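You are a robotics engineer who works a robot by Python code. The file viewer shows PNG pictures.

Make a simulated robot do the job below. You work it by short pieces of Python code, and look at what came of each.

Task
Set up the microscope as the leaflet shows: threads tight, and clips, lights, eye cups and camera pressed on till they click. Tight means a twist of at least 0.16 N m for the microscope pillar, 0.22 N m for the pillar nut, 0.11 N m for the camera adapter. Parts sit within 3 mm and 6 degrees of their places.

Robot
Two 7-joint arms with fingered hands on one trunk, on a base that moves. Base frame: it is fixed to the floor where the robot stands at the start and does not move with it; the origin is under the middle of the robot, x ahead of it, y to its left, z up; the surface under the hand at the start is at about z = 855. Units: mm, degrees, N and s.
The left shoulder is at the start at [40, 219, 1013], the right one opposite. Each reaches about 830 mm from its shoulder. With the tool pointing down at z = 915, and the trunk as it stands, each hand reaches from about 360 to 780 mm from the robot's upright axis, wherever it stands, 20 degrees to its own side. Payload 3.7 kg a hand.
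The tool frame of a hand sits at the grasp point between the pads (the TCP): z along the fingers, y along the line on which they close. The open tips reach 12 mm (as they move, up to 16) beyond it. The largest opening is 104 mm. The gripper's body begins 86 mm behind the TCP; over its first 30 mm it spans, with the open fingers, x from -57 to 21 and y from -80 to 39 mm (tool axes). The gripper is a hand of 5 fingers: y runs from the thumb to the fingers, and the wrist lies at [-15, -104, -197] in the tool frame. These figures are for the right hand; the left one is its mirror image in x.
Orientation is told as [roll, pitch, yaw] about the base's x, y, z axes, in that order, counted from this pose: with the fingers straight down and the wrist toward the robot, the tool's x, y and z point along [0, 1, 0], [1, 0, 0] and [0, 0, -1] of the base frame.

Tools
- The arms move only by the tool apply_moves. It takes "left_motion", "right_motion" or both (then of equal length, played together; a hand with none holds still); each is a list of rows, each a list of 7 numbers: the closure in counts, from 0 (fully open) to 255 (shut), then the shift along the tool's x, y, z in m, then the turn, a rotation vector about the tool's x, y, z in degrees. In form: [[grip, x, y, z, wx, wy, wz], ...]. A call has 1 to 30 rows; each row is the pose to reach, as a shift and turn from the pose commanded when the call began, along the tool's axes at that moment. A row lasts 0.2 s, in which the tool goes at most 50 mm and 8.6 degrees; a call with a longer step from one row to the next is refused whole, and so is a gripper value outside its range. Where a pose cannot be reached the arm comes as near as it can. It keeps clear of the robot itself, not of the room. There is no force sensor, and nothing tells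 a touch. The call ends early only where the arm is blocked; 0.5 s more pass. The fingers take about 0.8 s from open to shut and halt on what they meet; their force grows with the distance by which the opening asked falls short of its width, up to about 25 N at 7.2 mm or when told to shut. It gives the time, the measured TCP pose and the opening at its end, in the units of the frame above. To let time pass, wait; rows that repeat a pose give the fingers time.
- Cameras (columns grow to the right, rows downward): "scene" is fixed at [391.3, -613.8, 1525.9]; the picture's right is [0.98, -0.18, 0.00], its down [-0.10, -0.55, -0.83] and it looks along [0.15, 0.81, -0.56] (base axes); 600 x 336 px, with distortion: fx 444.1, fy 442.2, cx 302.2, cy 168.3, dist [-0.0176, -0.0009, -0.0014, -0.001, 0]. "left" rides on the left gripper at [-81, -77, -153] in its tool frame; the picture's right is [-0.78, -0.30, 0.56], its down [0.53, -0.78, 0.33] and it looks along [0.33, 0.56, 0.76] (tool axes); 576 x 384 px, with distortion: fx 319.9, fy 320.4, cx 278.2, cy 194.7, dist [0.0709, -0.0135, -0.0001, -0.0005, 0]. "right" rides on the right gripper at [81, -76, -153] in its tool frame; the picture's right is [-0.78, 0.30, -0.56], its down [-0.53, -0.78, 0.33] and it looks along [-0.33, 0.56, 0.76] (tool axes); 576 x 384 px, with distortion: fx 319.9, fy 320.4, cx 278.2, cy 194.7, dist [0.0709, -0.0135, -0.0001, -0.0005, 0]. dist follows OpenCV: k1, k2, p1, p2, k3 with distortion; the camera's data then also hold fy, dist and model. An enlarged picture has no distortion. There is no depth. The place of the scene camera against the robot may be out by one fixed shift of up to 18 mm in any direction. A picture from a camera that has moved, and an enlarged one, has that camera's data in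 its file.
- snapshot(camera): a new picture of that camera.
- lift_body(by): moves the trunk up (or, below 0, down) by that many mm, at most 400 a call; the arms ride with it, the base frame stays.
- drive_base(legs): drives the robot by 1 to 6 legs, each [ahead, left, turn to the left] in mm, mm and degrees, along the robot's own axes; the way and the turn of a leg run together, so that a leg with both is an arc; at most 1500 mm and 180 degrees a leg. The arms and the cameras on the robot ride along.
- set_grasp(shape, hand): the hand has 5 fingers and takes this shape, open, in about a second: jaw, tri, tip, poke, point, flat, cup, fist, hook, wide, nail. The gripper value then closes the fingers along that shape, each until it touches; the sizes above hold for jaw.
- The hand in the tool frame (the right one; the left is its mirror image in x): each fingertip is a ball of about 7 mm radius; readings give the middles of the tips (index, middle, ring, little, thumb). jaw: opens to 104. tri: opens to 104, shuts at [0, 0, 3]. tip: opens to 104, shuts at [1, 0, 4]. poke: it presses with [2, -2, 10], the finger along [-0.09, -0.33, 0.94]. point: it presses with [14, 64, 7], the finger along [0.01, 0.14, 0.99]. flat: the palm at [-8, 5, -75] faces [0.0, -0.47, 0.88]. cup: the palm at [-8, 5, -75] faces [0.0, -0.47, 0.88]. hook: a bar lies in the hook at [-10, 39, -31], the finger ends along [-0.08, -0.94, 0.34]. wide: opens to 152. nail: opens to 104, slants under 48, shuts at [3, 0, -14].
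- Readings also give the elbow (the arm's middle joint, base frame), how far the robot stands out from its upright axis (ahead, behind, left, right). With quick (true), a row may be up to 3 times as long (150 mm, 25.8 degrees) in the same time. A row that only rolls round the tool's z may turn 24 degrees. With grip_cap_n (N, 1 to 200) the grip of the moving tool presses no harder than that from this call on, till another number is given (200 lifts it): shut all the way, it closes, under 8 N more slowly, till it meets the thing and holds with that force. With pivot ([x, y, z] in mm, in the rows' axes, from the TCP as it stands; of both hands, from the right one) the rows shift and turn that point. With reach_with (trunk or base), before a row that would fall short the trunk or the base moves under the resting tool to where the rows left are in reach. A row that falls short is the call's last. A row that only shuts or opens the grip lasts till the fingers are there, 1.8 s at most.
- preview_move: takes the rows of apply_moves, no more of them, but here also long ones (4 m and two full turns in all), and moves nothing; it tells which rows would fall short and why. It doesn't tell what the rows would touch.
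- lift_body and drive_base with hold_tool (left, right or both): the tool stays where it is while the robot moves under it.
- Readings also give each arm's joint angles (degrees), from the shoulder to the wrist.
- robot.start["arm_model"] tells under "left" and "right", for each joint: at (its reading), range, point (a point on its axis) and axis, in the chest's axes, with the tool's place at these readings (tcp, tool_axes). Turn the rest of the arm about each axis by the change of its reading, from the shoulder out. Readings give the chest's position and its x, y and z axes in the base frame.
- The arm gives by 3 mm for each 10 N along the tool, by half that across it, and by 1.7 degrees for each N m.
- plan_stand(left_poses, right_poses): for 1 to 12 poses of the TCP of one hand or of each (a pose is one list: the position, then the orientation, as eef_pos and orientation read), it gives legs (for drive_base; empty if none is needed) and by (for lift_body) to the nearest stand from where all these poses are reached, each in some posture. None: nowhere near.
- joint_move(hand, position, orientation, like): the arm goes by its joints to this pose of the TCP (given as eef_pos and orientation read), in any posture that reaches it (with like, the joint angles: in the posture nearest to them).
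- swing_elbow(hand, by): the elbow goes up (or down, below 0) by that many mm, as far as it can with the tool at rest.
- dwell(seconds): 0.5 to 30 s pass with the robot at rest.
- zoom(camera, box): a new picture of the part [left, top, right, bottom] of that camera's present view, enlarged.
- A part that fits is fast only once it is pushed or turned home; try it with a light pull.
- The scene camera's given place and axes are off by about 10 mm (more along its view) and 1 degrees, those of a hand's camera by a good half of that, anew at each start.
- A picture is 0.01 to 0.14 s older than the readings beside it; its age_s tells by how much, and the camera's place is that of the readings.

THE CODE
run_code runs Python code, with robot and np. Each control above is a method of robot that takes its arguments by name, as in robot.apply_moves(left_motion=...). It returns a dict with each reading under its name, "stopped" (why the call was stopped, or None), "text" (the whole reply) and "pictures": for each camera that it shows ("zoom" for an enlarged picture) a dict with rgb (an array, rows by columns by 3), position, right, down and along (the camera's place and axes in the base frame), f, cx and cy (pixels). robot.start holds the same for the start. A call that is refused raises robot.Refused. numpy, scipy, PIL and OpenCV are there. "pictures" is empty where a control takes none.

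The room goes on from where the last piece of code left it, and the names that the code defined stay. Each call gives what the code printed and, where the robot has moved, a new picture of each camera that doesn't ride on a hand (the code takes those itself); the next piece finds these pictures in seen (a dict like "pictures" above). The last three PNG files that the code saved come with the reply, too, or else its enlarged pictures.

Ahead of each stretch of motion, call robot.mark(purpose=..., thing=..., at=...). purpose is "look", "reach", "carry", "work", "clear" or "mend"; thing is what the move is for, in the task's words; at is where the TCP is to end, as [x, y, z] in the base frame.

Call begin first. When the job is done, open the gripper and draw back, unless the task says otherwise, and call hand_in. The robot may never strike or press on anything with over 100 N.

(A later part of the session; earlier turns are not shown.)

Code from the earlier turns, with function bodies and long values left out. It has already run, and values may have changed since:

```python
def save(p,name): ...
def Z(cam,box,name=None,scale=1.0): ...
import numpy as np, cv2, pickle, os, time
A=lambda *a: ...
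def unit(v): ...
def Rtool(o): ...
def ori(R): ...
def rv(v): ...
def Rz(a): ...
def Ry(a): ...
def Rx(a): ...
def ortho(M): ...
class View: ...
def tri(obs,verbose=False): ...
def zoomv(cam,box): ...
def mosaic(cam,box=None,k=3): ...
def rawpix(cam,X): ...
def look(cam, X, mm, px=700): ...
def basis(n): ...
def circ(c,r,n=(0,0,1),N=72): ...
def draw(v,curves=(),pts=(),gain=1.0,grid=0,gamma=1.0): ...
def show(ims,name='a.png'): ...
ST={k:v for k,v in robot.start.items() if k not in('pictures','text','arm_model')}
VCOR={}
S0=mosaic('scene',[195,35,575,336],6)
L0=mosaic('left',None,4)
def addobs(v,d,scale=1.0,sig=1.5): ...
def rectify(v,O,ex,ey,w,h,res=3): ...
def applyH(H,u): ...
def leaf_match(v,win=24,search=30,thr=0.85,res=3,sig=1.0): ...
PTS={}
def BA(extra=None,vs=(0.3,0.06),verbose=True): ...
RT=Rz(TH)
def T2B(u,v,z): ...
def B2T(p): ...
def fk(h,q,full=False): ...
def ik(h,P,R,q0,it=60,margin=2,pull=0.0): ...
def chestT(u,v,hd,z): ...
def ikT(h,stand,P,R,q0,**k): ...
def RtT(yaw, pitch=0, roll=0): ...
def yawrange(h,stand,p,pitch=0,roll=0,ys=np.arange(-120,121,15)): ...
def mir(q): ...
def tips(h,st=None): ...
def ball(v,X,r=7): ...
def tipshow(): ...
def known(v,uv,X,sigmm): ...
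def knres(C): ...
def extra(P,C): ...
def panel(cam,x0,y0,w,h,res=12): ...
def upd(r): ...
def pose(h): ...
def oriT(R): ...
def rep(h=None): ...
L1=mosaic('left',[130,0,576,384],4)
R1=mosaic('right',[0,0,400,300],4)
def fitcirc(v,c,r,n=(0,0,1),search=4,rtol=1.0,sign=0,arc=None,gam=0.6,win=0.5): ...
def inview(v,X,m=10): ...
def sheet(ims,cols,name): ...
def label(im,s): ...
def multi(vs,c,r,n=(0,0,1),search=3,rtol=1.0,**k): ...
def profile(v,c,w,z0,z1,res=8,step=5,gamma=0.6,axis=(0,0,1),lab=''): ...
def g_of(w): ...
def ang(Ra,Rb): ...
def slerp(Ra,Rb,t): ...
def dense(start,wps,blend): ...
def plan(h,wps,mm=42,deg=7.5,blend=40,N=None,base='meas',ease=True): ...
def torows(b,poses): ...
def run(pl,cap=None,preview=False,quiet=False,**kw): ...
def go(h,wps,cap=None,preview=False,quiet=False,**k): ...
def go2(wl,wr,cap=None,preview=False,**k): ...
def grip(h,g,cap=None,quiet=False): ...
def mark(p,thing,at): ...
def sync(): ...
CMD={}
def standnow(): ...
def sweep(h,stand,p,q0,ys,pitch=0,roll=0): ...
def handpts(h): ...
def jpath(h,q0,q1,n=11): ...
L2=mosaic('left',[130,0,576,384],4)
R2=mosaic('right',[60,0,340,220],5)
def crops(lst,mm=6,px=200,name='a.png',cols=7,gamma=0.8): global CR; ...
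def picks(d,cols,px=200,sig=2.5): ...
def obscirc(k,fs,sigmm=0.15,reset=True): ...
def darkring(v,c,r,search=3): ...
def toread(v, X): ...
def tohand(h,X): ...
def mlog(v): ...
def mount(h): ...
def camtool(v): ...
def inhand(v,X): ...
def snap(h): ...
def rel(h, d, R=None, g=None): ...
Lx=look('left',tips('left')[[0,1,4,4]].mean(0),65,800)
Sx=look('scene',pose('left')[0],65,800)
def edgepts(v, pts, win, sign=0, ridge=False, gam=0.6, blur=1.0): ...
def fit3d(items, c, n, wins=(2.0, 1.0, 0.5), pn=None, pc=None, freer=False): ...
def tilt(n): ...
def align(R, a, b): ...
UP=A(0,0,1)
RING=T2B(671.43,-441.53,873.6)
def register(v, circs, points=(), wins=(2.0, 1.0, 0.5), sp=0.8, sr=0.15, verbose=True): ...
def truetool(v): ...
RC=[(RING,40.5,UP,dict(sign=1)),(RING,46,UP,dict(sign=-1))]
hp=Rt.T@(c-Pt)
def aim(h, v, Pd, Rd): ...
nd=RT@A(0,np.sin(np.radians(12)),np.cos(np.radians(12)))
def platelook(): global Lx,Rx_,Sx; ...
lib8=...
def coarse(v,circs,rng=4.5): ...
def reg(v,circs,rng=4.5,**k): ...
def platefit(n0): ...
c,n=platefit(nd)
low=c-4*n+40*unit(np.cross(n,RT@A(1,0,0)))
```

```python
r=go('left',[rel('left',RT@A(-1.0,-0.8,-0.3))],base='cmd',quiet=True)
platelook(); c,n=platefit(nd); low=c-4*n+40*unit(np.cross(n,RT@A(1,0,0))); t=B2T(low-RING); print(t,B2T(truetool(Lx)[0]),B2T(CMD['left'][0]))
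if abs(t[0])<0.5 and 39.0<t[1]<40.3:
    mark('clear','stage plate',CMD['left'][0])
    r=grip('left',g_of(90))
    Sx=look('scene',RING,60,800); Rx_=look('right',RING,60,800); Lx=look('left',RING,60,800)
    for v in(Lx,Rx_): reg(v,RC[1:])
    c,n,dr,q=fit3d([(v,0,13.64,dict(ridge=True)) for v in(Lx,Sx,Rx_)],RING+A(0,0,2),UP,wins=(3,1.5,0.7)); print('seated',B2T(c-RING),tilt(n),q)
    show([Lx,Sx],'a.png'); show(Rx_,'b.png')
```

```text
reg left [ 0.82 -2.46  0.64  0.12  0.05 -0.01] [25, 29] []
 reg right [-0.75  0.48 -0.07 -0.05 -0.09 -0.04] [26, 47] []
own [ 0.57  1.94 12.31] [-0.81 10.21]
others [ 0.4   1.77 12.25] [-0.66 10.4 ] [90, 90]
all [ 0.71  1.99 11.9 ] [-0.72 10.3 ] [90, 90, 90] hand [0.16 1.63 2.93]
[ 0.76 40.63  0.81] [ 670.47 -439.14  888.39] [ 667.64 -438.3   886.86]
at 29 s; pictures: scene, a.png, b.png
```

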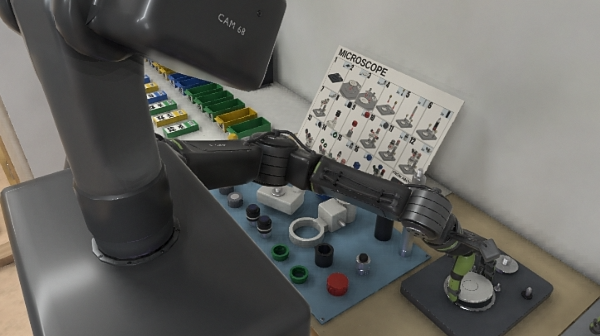

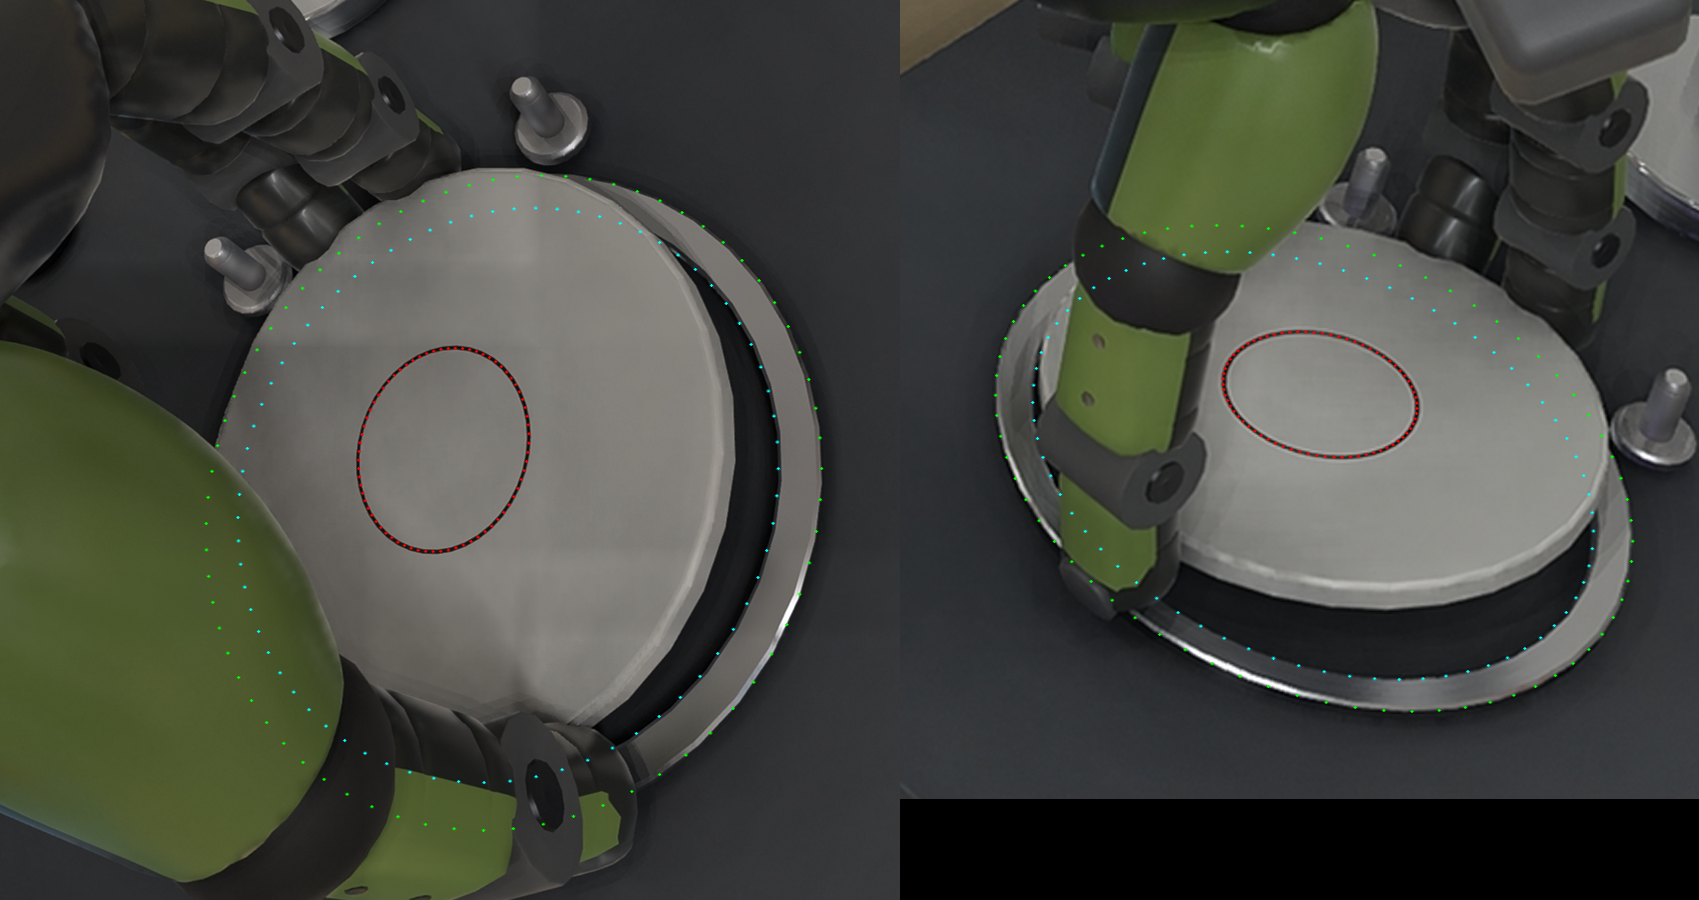

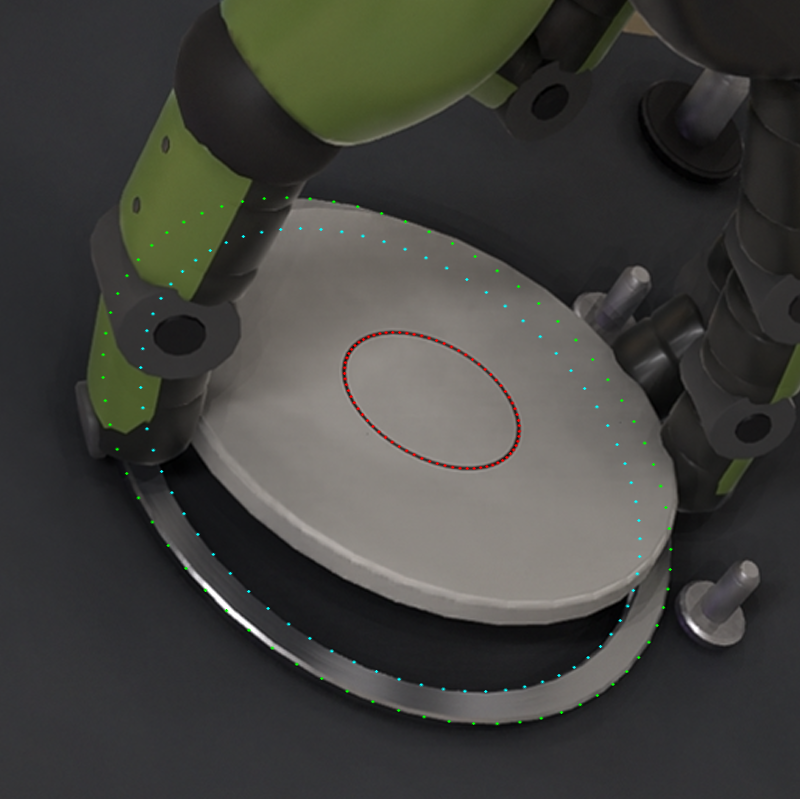

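```python
r=go('left',[rel('left',RT@A(-0.8,-1.3,-0.5))],base='cmd',quiet=True)
platelook(); c,n=platefit(nd); low=c-4*n+40*unit(np.cross(n,RT@A(1,0,0))); t=B2T(low-RING); print(t,B2T(truetool(Lx)[0]),B2T(CMD['left'][0]))
def release_plate():
    global Lx,Sx,Rx_
    mark('clear','stage plate',CMD['left'][0])
    r=grip('left',g_of(90))
    Sx=look('scene',RING,60,800); Rx_=look('right',RING,60,800); Lx=look('left',RING,60,800)
    for v in(Lx,Rx_): reg(v,RC[1:])
    c,n,dr,q=fit3d([(v,0,13.64,dict(ridge=True)) for v in(Lx,Sx,Rx_)],RING+A(0,0,2),UP,wins=(3,1.5,0.7)); print('seated',B2T(c-RING),tilt(n),q)
    show([Lx,Sx],'a.png'); show(Rx_,'b.png')
if abs(t[0])<0.65 and 38.5<t[1]<40.3: release_plate()
```

```text
reg left [-0.32 -1.21  0.7   0.07  0.   -0.01] [24, 33] []
 reg right [-0.88  0.57 -0.06 -0.06 -0.1  -0.05] [30, 46] []
own [ 0.52  0.66 11.68] [-0.88 10.22]
others [ 0.14  0.42 12.39] [-0.76 10.18] [90, 90]
all [ 0.23  0.47 12.28] [-0.76 10.24] [90, 90, 90] hand [-0.11  1.39  1.91]
[ 0.28 39.13  1.24] [ 670.24 -440.59  887.72] [ 666.84 -439.6   886.36]
left T [ 668.17 -440.92  886.2 ] [-11.    -0.5    0.35] w 93.1 q [ 68.  16. -82.  89.  34. -71.  81.] elb [ 448. -115. 1078.] t 30.8
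   tips [[-9.2, 49.1, 5.8], [8.8, 52.7, 3.0], [25.3, -6.5, -62.0], [36.7, -7.2, -67.0], [0.1, -51.0, 4.2]]
 reg left [ 0.61 -1.58  1.46  0.08  0.07 -0.02] [42] []
 reg right [-0.72  0.54  0.17 -0.07 -0.11 -0.03] [58] []
seated [-0.77 -1.3   4.53] [1.4  2.96] [90, 90, 90]
at 31 s; pictures: scene, a.png, b.png
```

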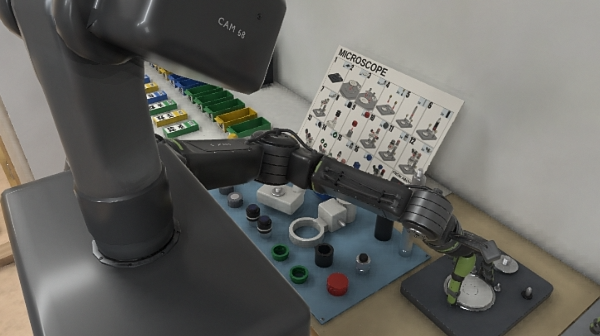

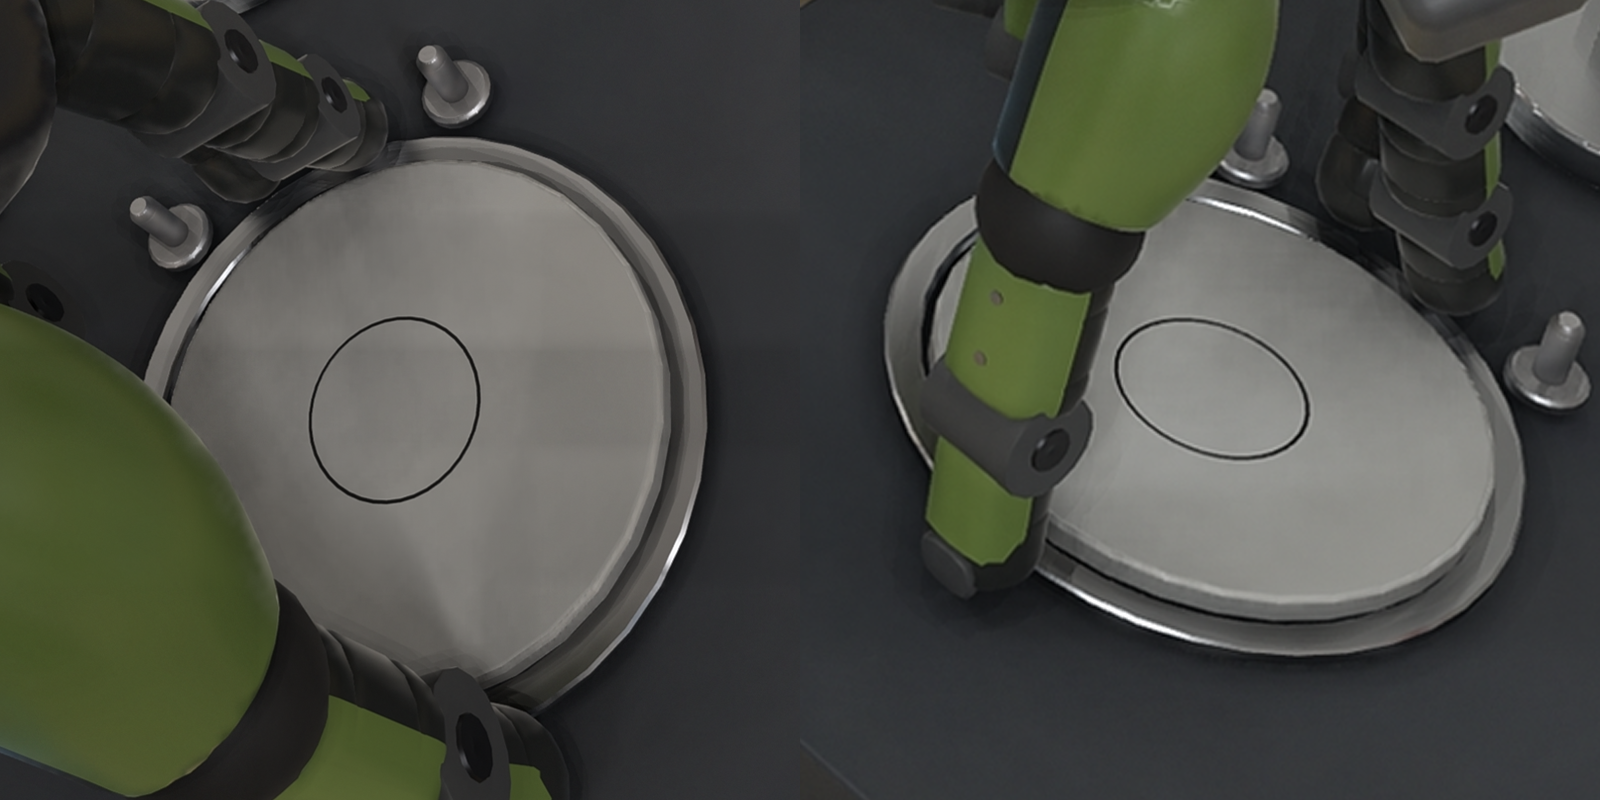

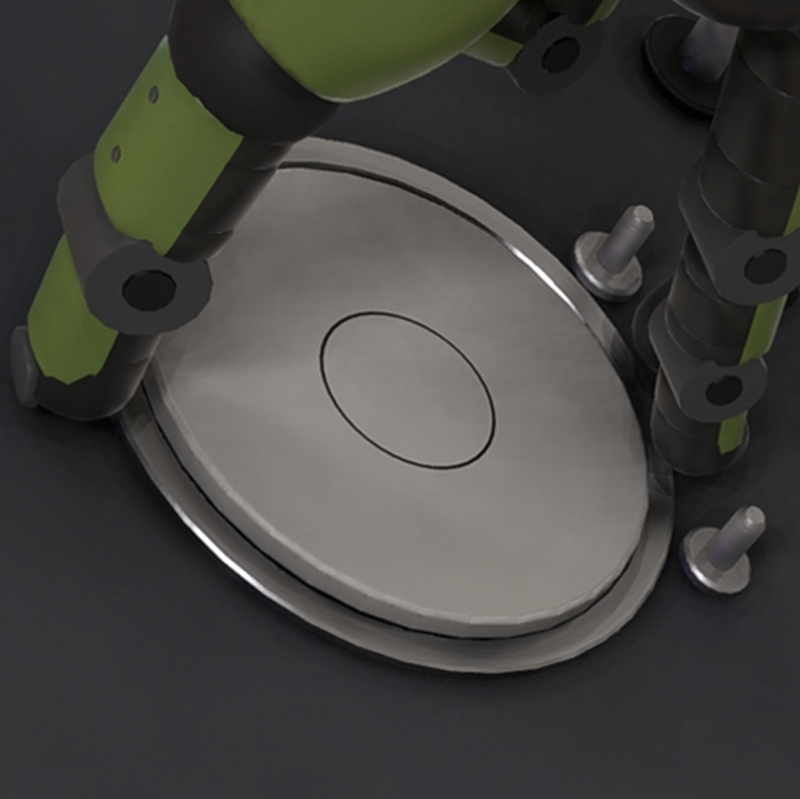

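```python
mark('mend','stage plate',RING+RT@A(2,15,14))
Pc,Rc=aim('left',Lx,RING+RT@A(0,11,24),RtT(0))
r=go('left',[rel('left',(0,0,9)),(Pc,Rc,g_of(28))],base='cmd',mm=10,deg=5,blend=4,N=5); print(ST['left_fingertips'])
Lx=look('left',RING,60,800); mlog(Lx); reg(Lx,RC[1:]); P,R=truetool(Lx); print(B2T(P-RING),oriT(R),B2T(P-CMD['left'][0]))
show(draw(Lx,[ball(Lx,P+R@A(t)) for t in np.array(ST['left_fingertips'])[[0,1,4]]]+[circ(RING,46)]),'a.png')
```

```text
left T [ 668.64 -431.11  895.6 ] [0.1  0.1  0.05] w 30.0 q [ 72.  12. -84.  86.  36. -80.  76.] elb [ 460. -141. 1099.] t 32.3
   off from aim (table axes) [-0.31 -2.45 -0.9 ] [-0.03  0.21  0.2 ]
[[-8.9, 23.3, 3.3], [9.0, 21.8, 3.7], [24.7, -7.3, -54.4], [37.2, -7.5, -62.5], [0.5, -24.3, 2.6]]
 reg left [ 0.26 -1.89 -0.93  0.09  0.01 -0.01] [62] []
[-0.78  9.96 23.06] [ 0.01 -0.04 -0.01] [ 1.71 -2.92  0.16]
at 32 s; pictures: scene, a.png
```

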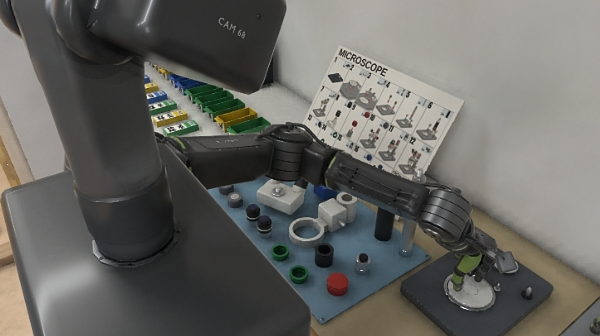

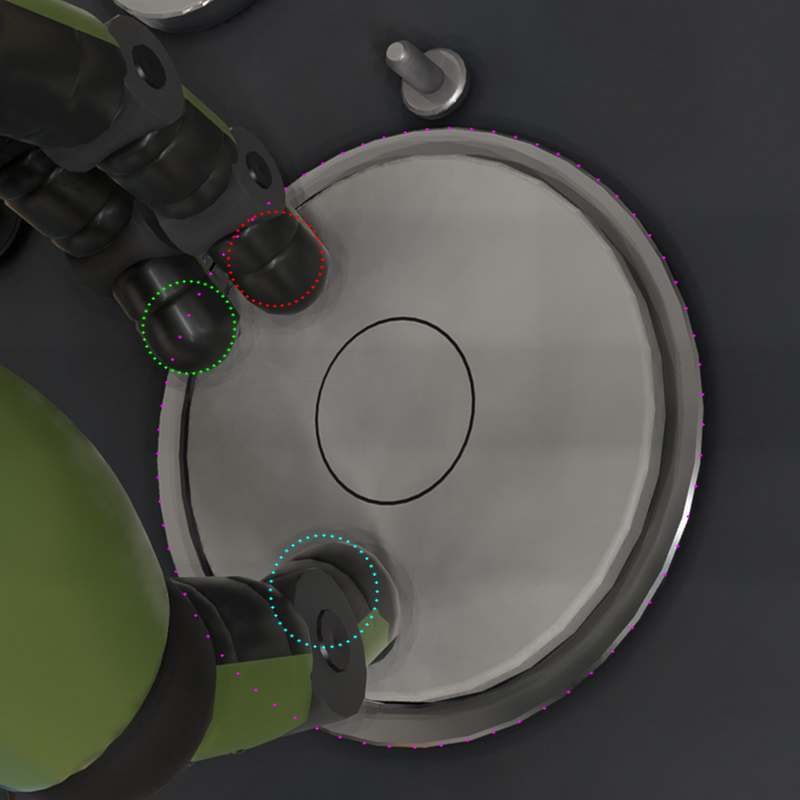

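```python
r=go('left',[rel('left',(0,0,-9.0)),rel('left',RT@A(1.8,3.6,-9.0))],base='cmd',mm=4,blend=0)
def seated():
    global Lx,Sx,Rx_
    Sx=look('scene',RING,60,800); Rx_=look('right',RING,60,800); Lx=look('left',RING,60,800); mlog(Lx)
    for v in(Lx,Rx_): reg(v,RC[1:])
    c,n,dr,q=fit3d([(v,0,13.64,dict(ridge=True)) for v in(Lx,Sx,Rx_)],RING+A(0,0,3),UP,wins=(3,1.5,0.7)); print('seated',B2T(c-RING),tilt(n),q,'tool',B2T(truetool(Lx)[0]-RING))
    show([Lx,Rx_],'a.png')
seated()
```

```text
left T [ 670.34 -426.72  890.9 ] [0.   0.3  0.05] w 27.9 q [ 71.  12. -84.  85.  36. -79.  76.] elb [ 457. -139. 1096.] t 33.8
   off from aim (table axes) [-0.4  -1.66  3.4 ] [-0.13  0.41  0.2 ]
 reg left [ 1.11 -0.23  0.8   0.    0.07 -0.01] [61] []
 reg right [-0.72  0.59  0.16 -0.07 -0.11 -0.02] [67] []
seated [-0.18 -0.65  4.11] [0.82 2.57] [90, 90, 90] tool [ 0.52 13.18 17.32]
at 34 s; pictures: scene, a.png
```

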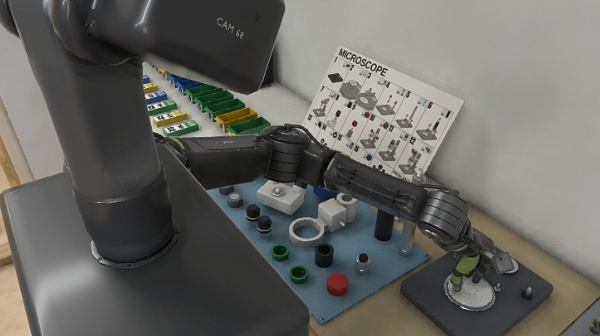

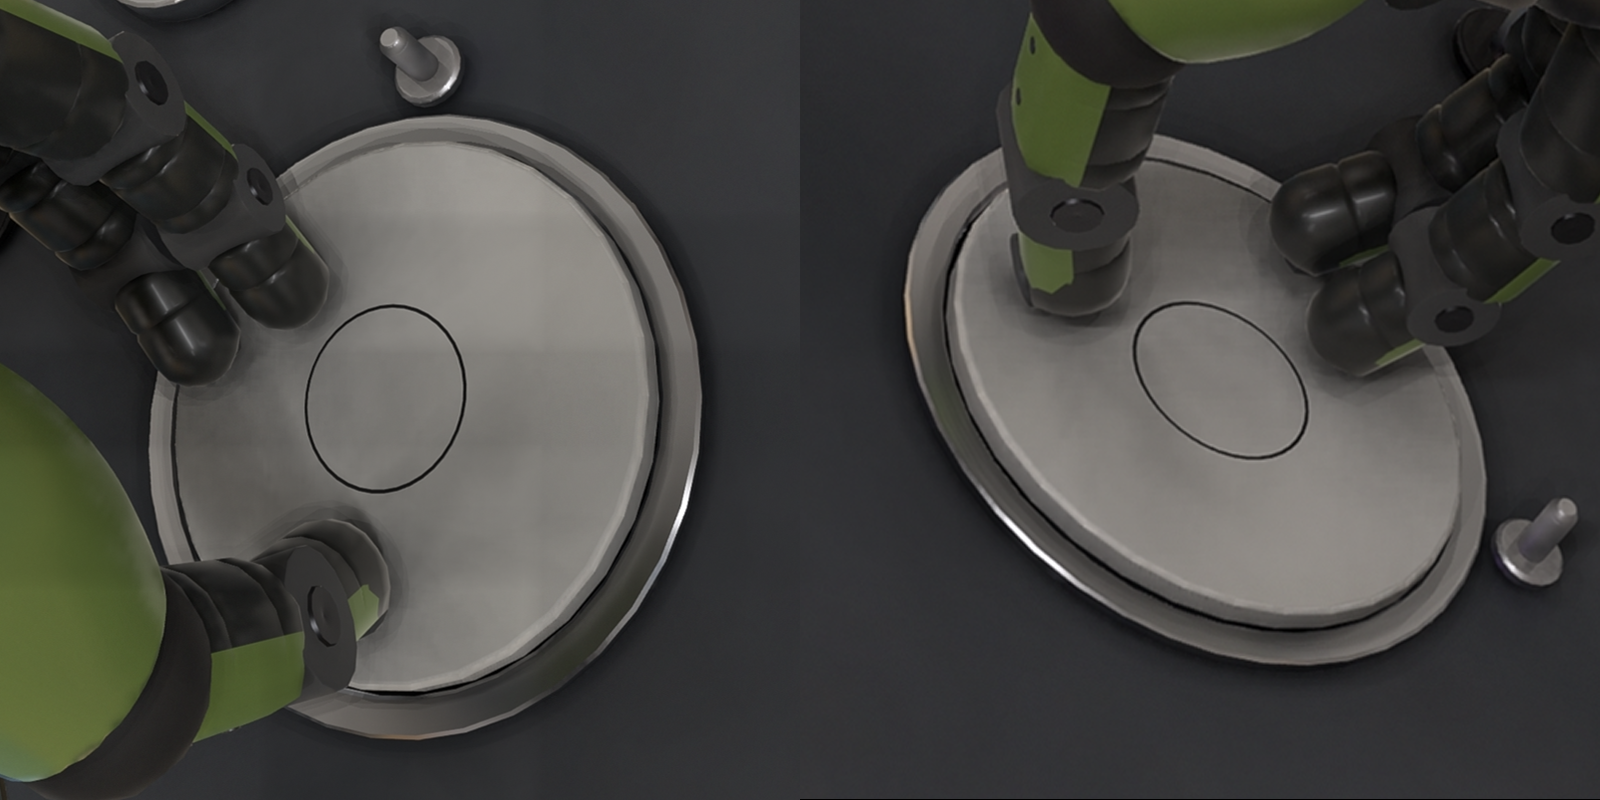

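```python
r=go('left',[rel('left',RT@A(0.7,2.5,0.7))],base='cmd',mm=2)
seated()
```

```text
left T [ 670.55 -424.61  889.6 ] [0.1  0.   0.05] w 28.2 q [ 71.  13. -84.  86.  36. -79.  76.] elb [ 459. -134. 1096.] t 34.6
   off from aim (table axes) [-0.9  -2.05  1.4 ] [-0.03  0.11  0.2 ]
 reg left [-0.53 -1.46  0.49  0.06  0.   -0.01] [60] []
 reg right [-0.73  0.55  0.15 -0.06 -0.1  -0.03] [66] []
seated [ 0.06 -0.07  2.53] [0.15 0.31] [90, 90, 90] tool [ 1.67 16.32 15.73]
at 35 s; pictures: scene, a.png
```

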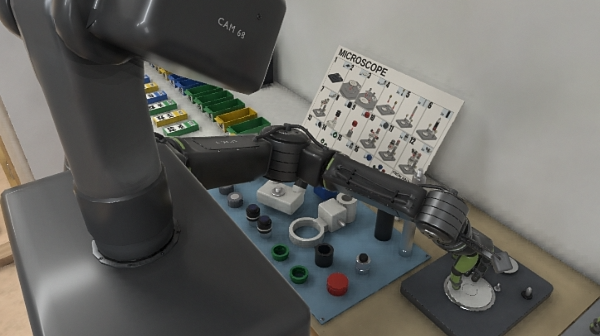

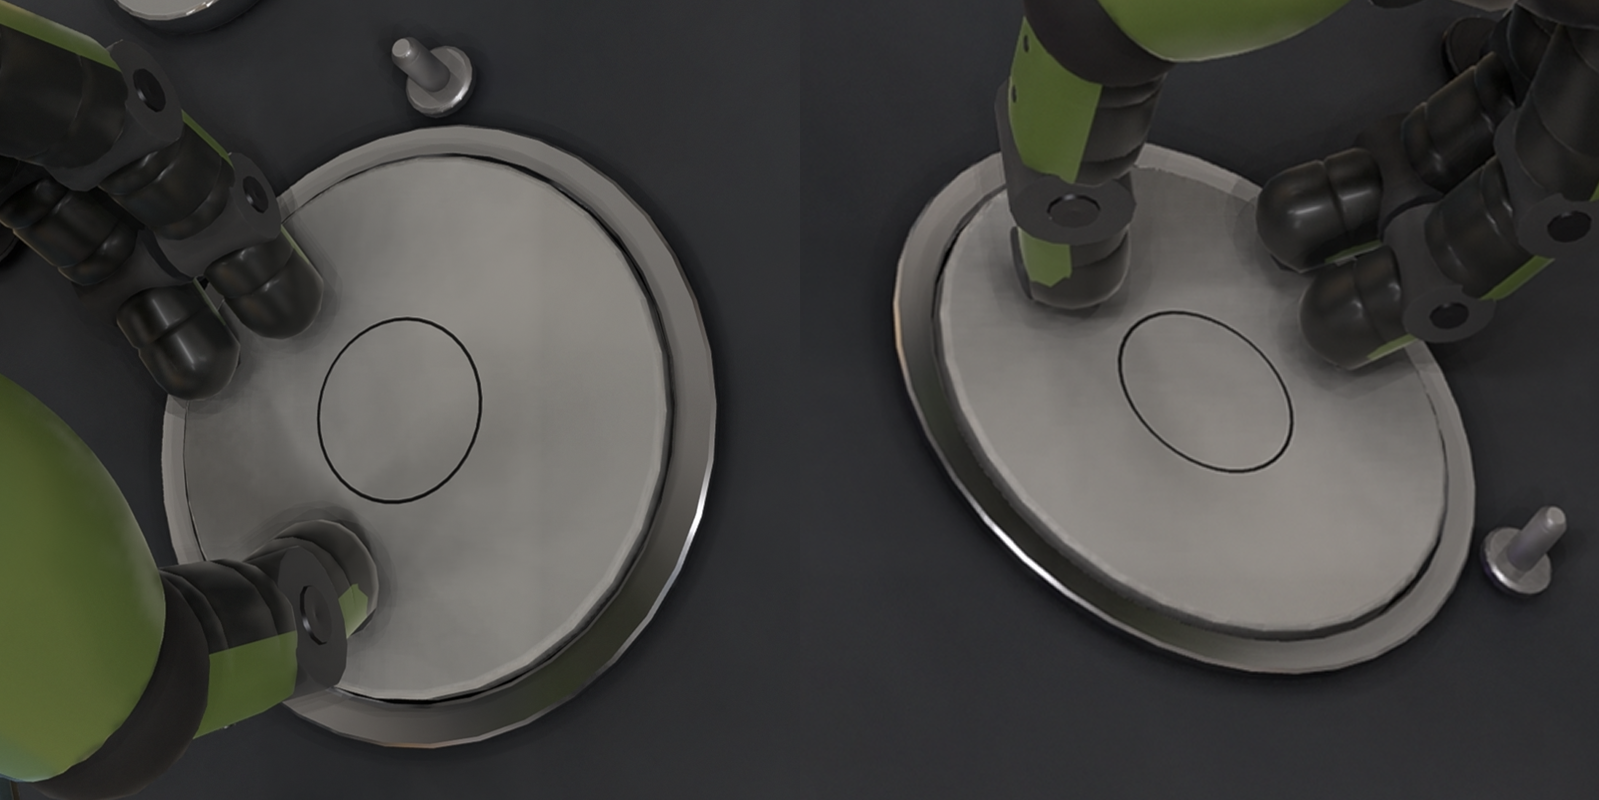

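```python
def refit(k,vs,r,z=None,**o):
    c,r,fs=multi(vs,PTS[k],r,**o); return c
b1=tri([(L2,(1156.5,800.5)),(L1,(659,908)),(L0,A(1006,479)/.7)],True); b2=tri([(L2,(1443.5,607)),(L1,(755,848)),(L0,A(1058,407)/.7)],True)
for k,b in(('cl1',b1),('cl2',b2)):
    d=B2T(b-PTS[k]); print(k,B2T(PTS[k]),d,np.degrees(np.arctan2(-d[1],-d[0])))
for (pa,pb,qa,qb) in [((1002,655),(1132,817),(1046,624),(1181,784)),((1246,472),(1416,626),(1297,438),(1471,588))]:
    for a,b in((pa,pb),(qa,qb)):
        d=B2T(L2.onz(a,b1[2])-L2.onz(b,b1[2])); print(np.degrees(np.arctan2(d[1],d[0])))
d=B2T(PTS['stud']-RING); print('base axis',np.degrees(np.arctan2(d[1],d[0])))
d=B2T(PTS['lpL']-PTS['lpR']); print(np.degrees(np.arctan2(-d[0],d[1])))
for k,r in(('cpL',5.6),('cpR',5.6),('lpL',9.6),('lpR',9.6)):
    c=PTS[k].copy(); c[2]=874
    cc,n,dr,q=fit3d([(v,0,r,dict(sign=-1)) for v in(S0,R1,R2)],c,UP,wins=(1,0.6,0.4),pn=0.01,pc=(0.05,0.05,5),freer=True); print(k,B2T(cc),r+dr,q)
```

```text
[536.71 354.59 857.84] [0.26, 0.08, 0.31]
[557.22 311.03 857.37] [0.13, 0.05, 0.15]
cl1 [680.89  95.91 871.37] [-44.87   0.3  -13.53] -0.3824836082536633
cl2 [680.64  47.69 871.37] [-44.3    0.37 -14.  ] -0.4819275373552732
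-0.37274399377677603
-0.5306908638093997
-0.2899622421135666
-0.5519217024447497
base axis -0.1976396470389131
-0.22792224949249007
cpL [ 718.87 -414.57  873.27] 5.913221048448607 [71, 57, 73]
cpR [ 718.65 -468.65  873.31] 5.932179073674456 [73, 59, 77]
lpL [ 752.05 -373.55  872.56] 9.195538406812375 [43, 18, 38]
lpR [ 751.51 -509.77  872.59] 9.256053729762915 [42, 34, 43]
at 35 s; pictures: none, as the robot has not moved
```

```python
P,R=truetool(Lx)
La=look('left',P+R@A(0,25,-30),55,800); Ra=look('right',P+R@A(0,25,-30),55,800); Sa=look('scene',P+R@A(0,15,-40),75,800)
cur=[np.array([P+R@A(-17,y,z) for y in np.arange(-60,81,10)]) for z in (0,-20,-40,-60,-80)]
show([draw(La,cur,gamma=0.6),draw(Ra,cur,gamma=0.6)],'a.png'); show(draw(Sa,cur,gamma=0.6),'b.png')
```

```text
at 35 s; pictures: a.png, b.png
```

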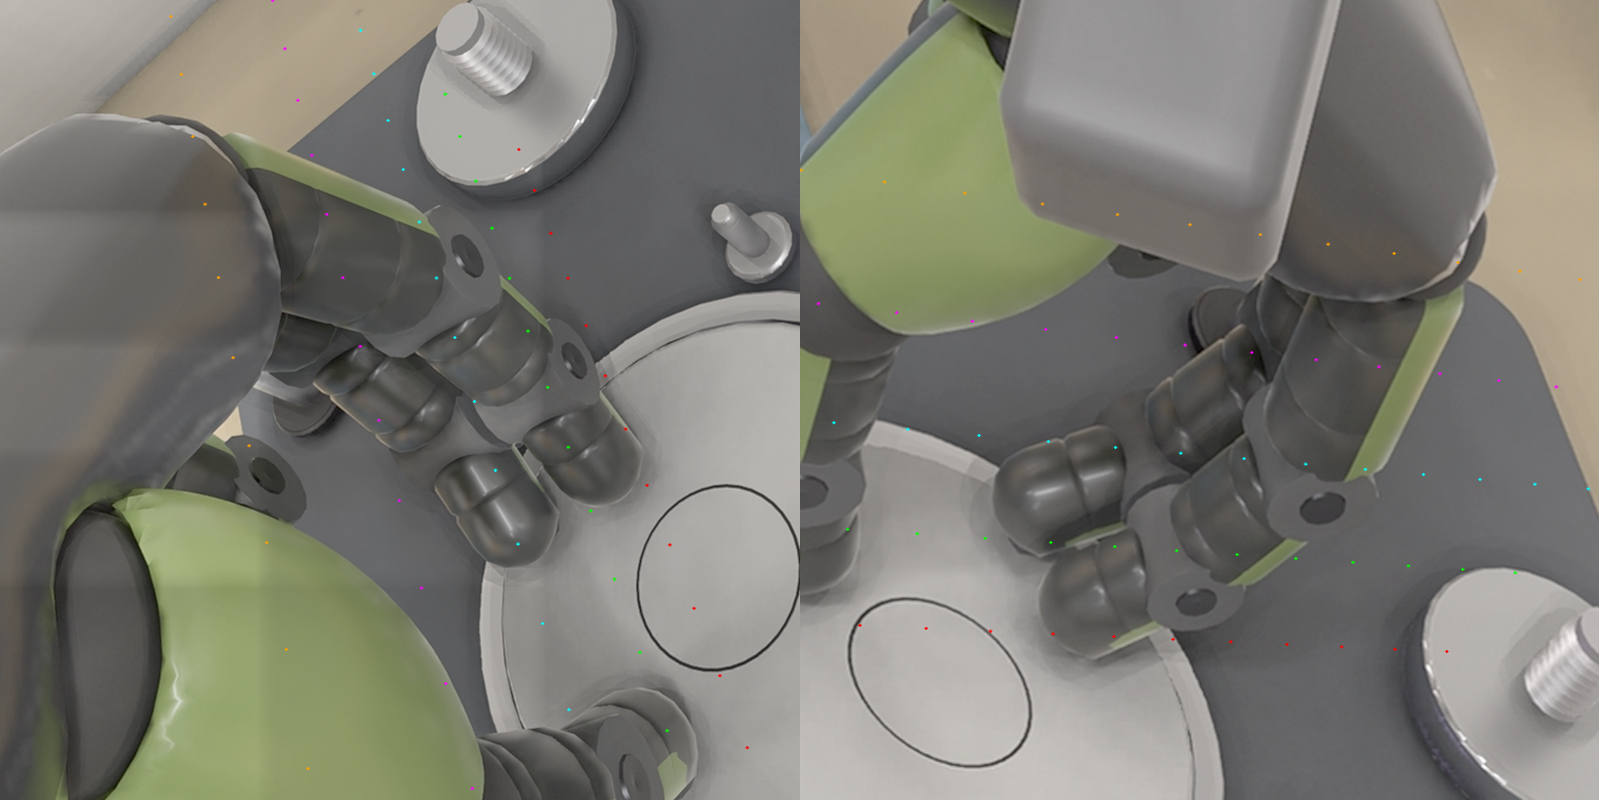

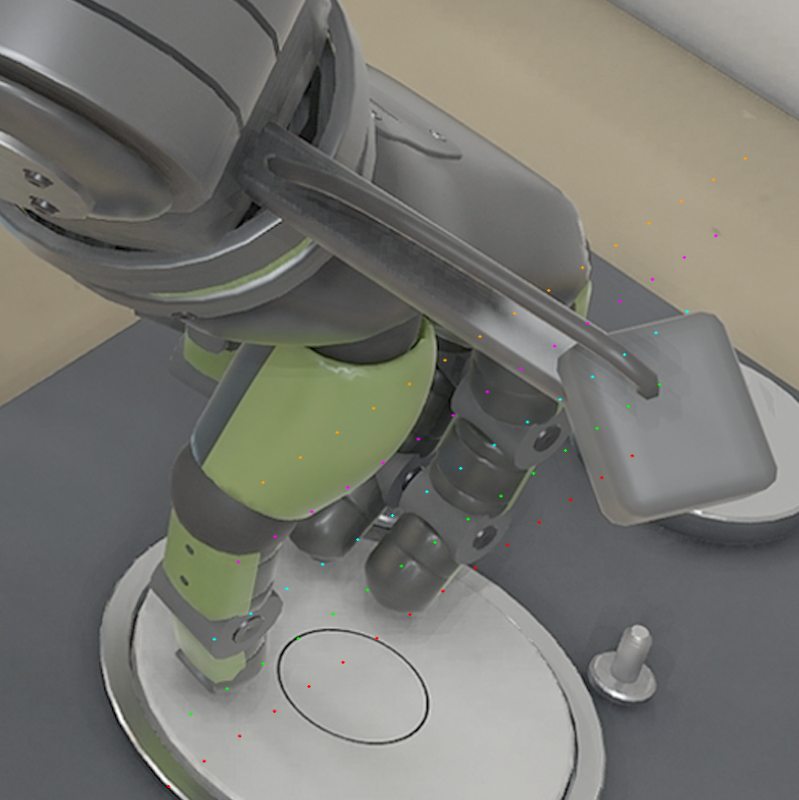

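```python
print(yawrange('left',standnow(),(719,-468.6,893),ys=np.arange(-15,41,5)))
C2=PTS['cl2'].copy(); Rc_=RtT(15)
OFF={'left':A(0,0,0),'right':A(0,0,0)}
wl=[rel('left',(0,0,70),g=g_of(24)),(T2B(545,-385,1000),RtT(3)),(T2B(545,-130,1010),RtT(10)),(C2+RT@A(-15,0,100),Rc_),(C2+A(0,0,32),Rc_)]
go('left',wl,base='cmd',preview=True,blend=50)
mark('reach','clip',C2+A(0,0,0.5))
r=go('left',wl,base='cmd',blend=50)
Lx=mosaic('left',[200,0,500,300],4); mlog(Lx); show(draw(Lx,[circ(PTS['cl1'],7),circ(PTS['cl2'],7)]),'a.png')
```

```text
###0########
19 rows: every row is in reach
left fingertips at the last pose, as now bent (base frame): [[619.0, 335.0, 899.0], [608.0, 348.0, 899.0], [576.0, 343.0, 958.0], [568.0, 351.0, 965.0], [581.0, 315.0, 900.0]]
left T [680.68  48.43 902.7 ] [ 0.    0.4  15.25] w 24.4 q [ 67.  67. -76.  84.  59. -52.  41.] elb [ 292.   98. 1146.] t 39.3
   off from aim (table axes) [ 0.04  0.74 -0.67] [-0.1   0.39  0.25]
at 39 s; pictures: scene, a.png
```

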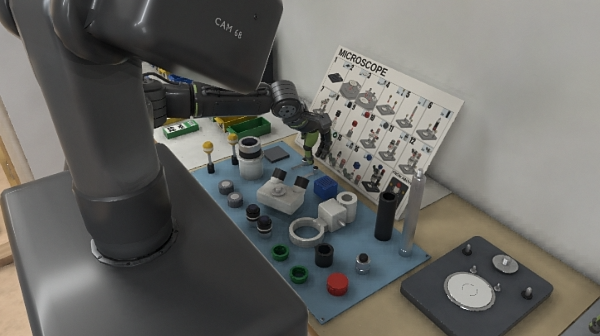

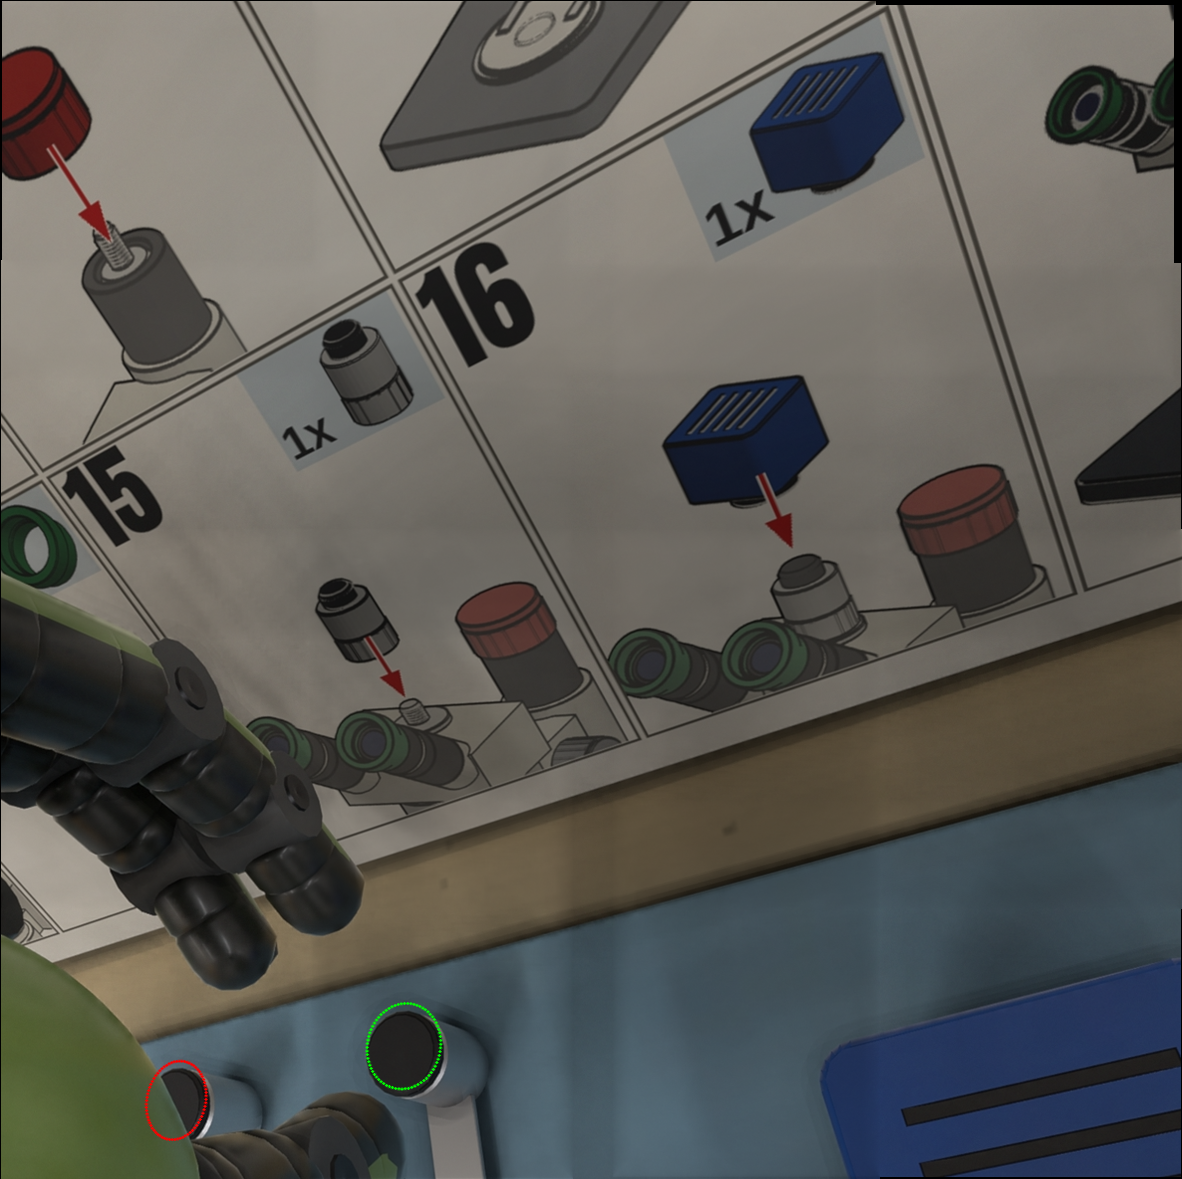

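```python
cc,n,dr,q=fit3d([(v,0,6.4,dict(sign=1,arc=(-1,0.0))) for v in(S0,L0,L1,L2)],PTS['cl2']+A(0,0,0.7),UP,wins=(1,0.6,0.4),pn=0.01,freer=True); print(B2T(cc),6.4+dr,q)
Lx=look('left',C2,20,600); Sx=look('scene',C2,20,600)
f=fitcirc(Lx,cc,6.4+dr,search=3,rtol=0.2,sign=1); print(B2T(f[0]),f[1:],inhand(Lx,f[0]))
show([draw(Lx,[circ(f[0],f[1])],gamma=0.6),draw(Sx,[circ(cc,6.4+dr)],gamma=0.6),draw(L2.around(cc,20,600),[circ(cc,6.4+dr)],gamma=0.6)],'a.png')
```

```text
[680.43  48.07 872.55] 6.742640273628324 [34, 45, 44, 43]
[679.01  47.21 872.55] (np.float64(6.951914740469652), 0.6777777777777778) [-1.09 -1.59 30.42]
at 39 s; pictures: a.png
```

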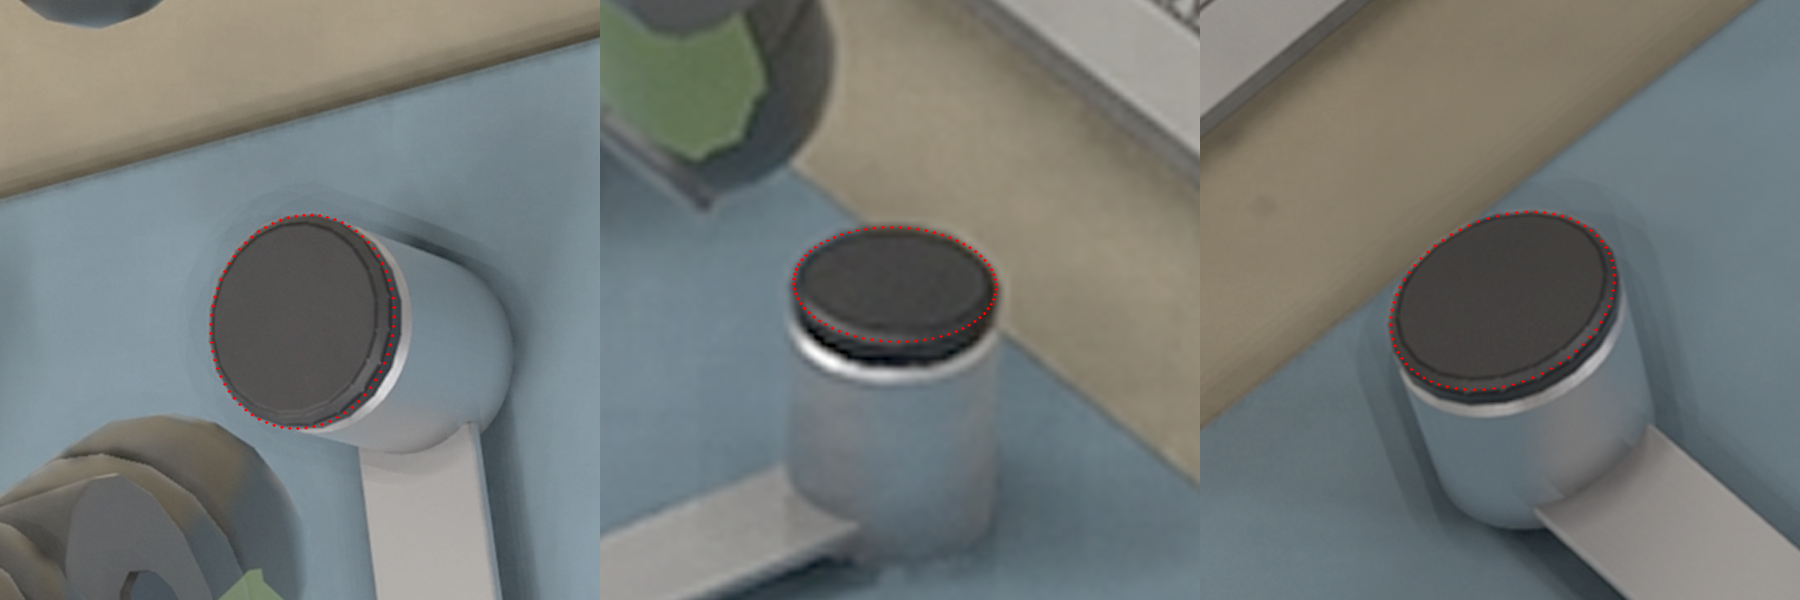

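```python
def toward(h,cur,want,g=None):
    # move so that a point now at cur (tool frame) comes to want
    return rel(h,CMD[h][1]@(A(cur)-A(want)),g=g)
CAPR=6.75
w=toward('left',inhand(Lx,f[0]),(0,1.3,0.0))
r=go('left',[w],base='cmd',mm=15)
Lx=look('left',C2,25,600); f=fitcirc(Lx,cc,CAPR,search=3,rtol=0.2,sign=1); ih=inhand(Lx,f[0]); print(ih,f[1:])
if np.hypot(ih[0],ih[1]-1.3)<2.2:
    r=grip('left',255,cap=15)
    mark('carry','clip',PTS['cpR']+A(0,0,7))
    r=go('left',[rel('left',RT@A(-4,0,25))],base='cmd',mm=15); print(ST['left_fingertips'])
Lx2=look('left',pose('left')[0]-A(0,0,8),45,800); mlog(Lx2); Sx=look('scene',pose('left')[0]-A(0,0,8),45,700)
show([draw(Lx,[circ(f[0],f[1])],gamma=0.6),draw(Lx2,gamma=0.6)],'a.png'); show(draw(Sx,gamma=0.6),'b.png')
```

```text
left T [678.42  44.52 872.6 ] [ 0.    0.4  15.25] w 24.4 q [ 64.  66. -77.  83.  56. -48.  44.] elb [ 290.   99. 1134.] t 40.4
   off from aim (table axes) [ 0.29 -1.37 -0.35] [-0.1   0.39  0.25]
[ 1.27  1.65 -0.35] (np.float64(6.913299086994593), 0.5555555555555556)
left T [678.83  44.44 872.7 ] [ 0.    0.4  15.25] w 8.4 q [ 64.  66. -77.  83.  56. -48.  44.] elb [ 290.   99. 1134.] t 41.7
   tips [[-7.5, 8.4, 3.9], [9.1, 11.9, 4.9], [24.8, -7.7, -57.0], [36.4, -7.7, -63.9], [-0.5, -10.2, 1.7]]
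left T [673.06  44.36 897.6 ] [ 0.    0.3  15.15] w 7.1 q [ 66.  68. -76.  86.  57. -52.  43.] elb [ 285.  100. 1143.] t 42.6
   off from aim (table axes) [-1.07 -1.53 -0.35] [-0.08  0.29  0.15]
[[-10.2, 6.5, 3.3], [10.0, 11.8, 4.2], [26.0, -6.7, -63.6], [37.4, -6.1, -69.7], [0.6, -9.3, 1.8]]
at 43 s; pictures: scene, a.png, b.png
```

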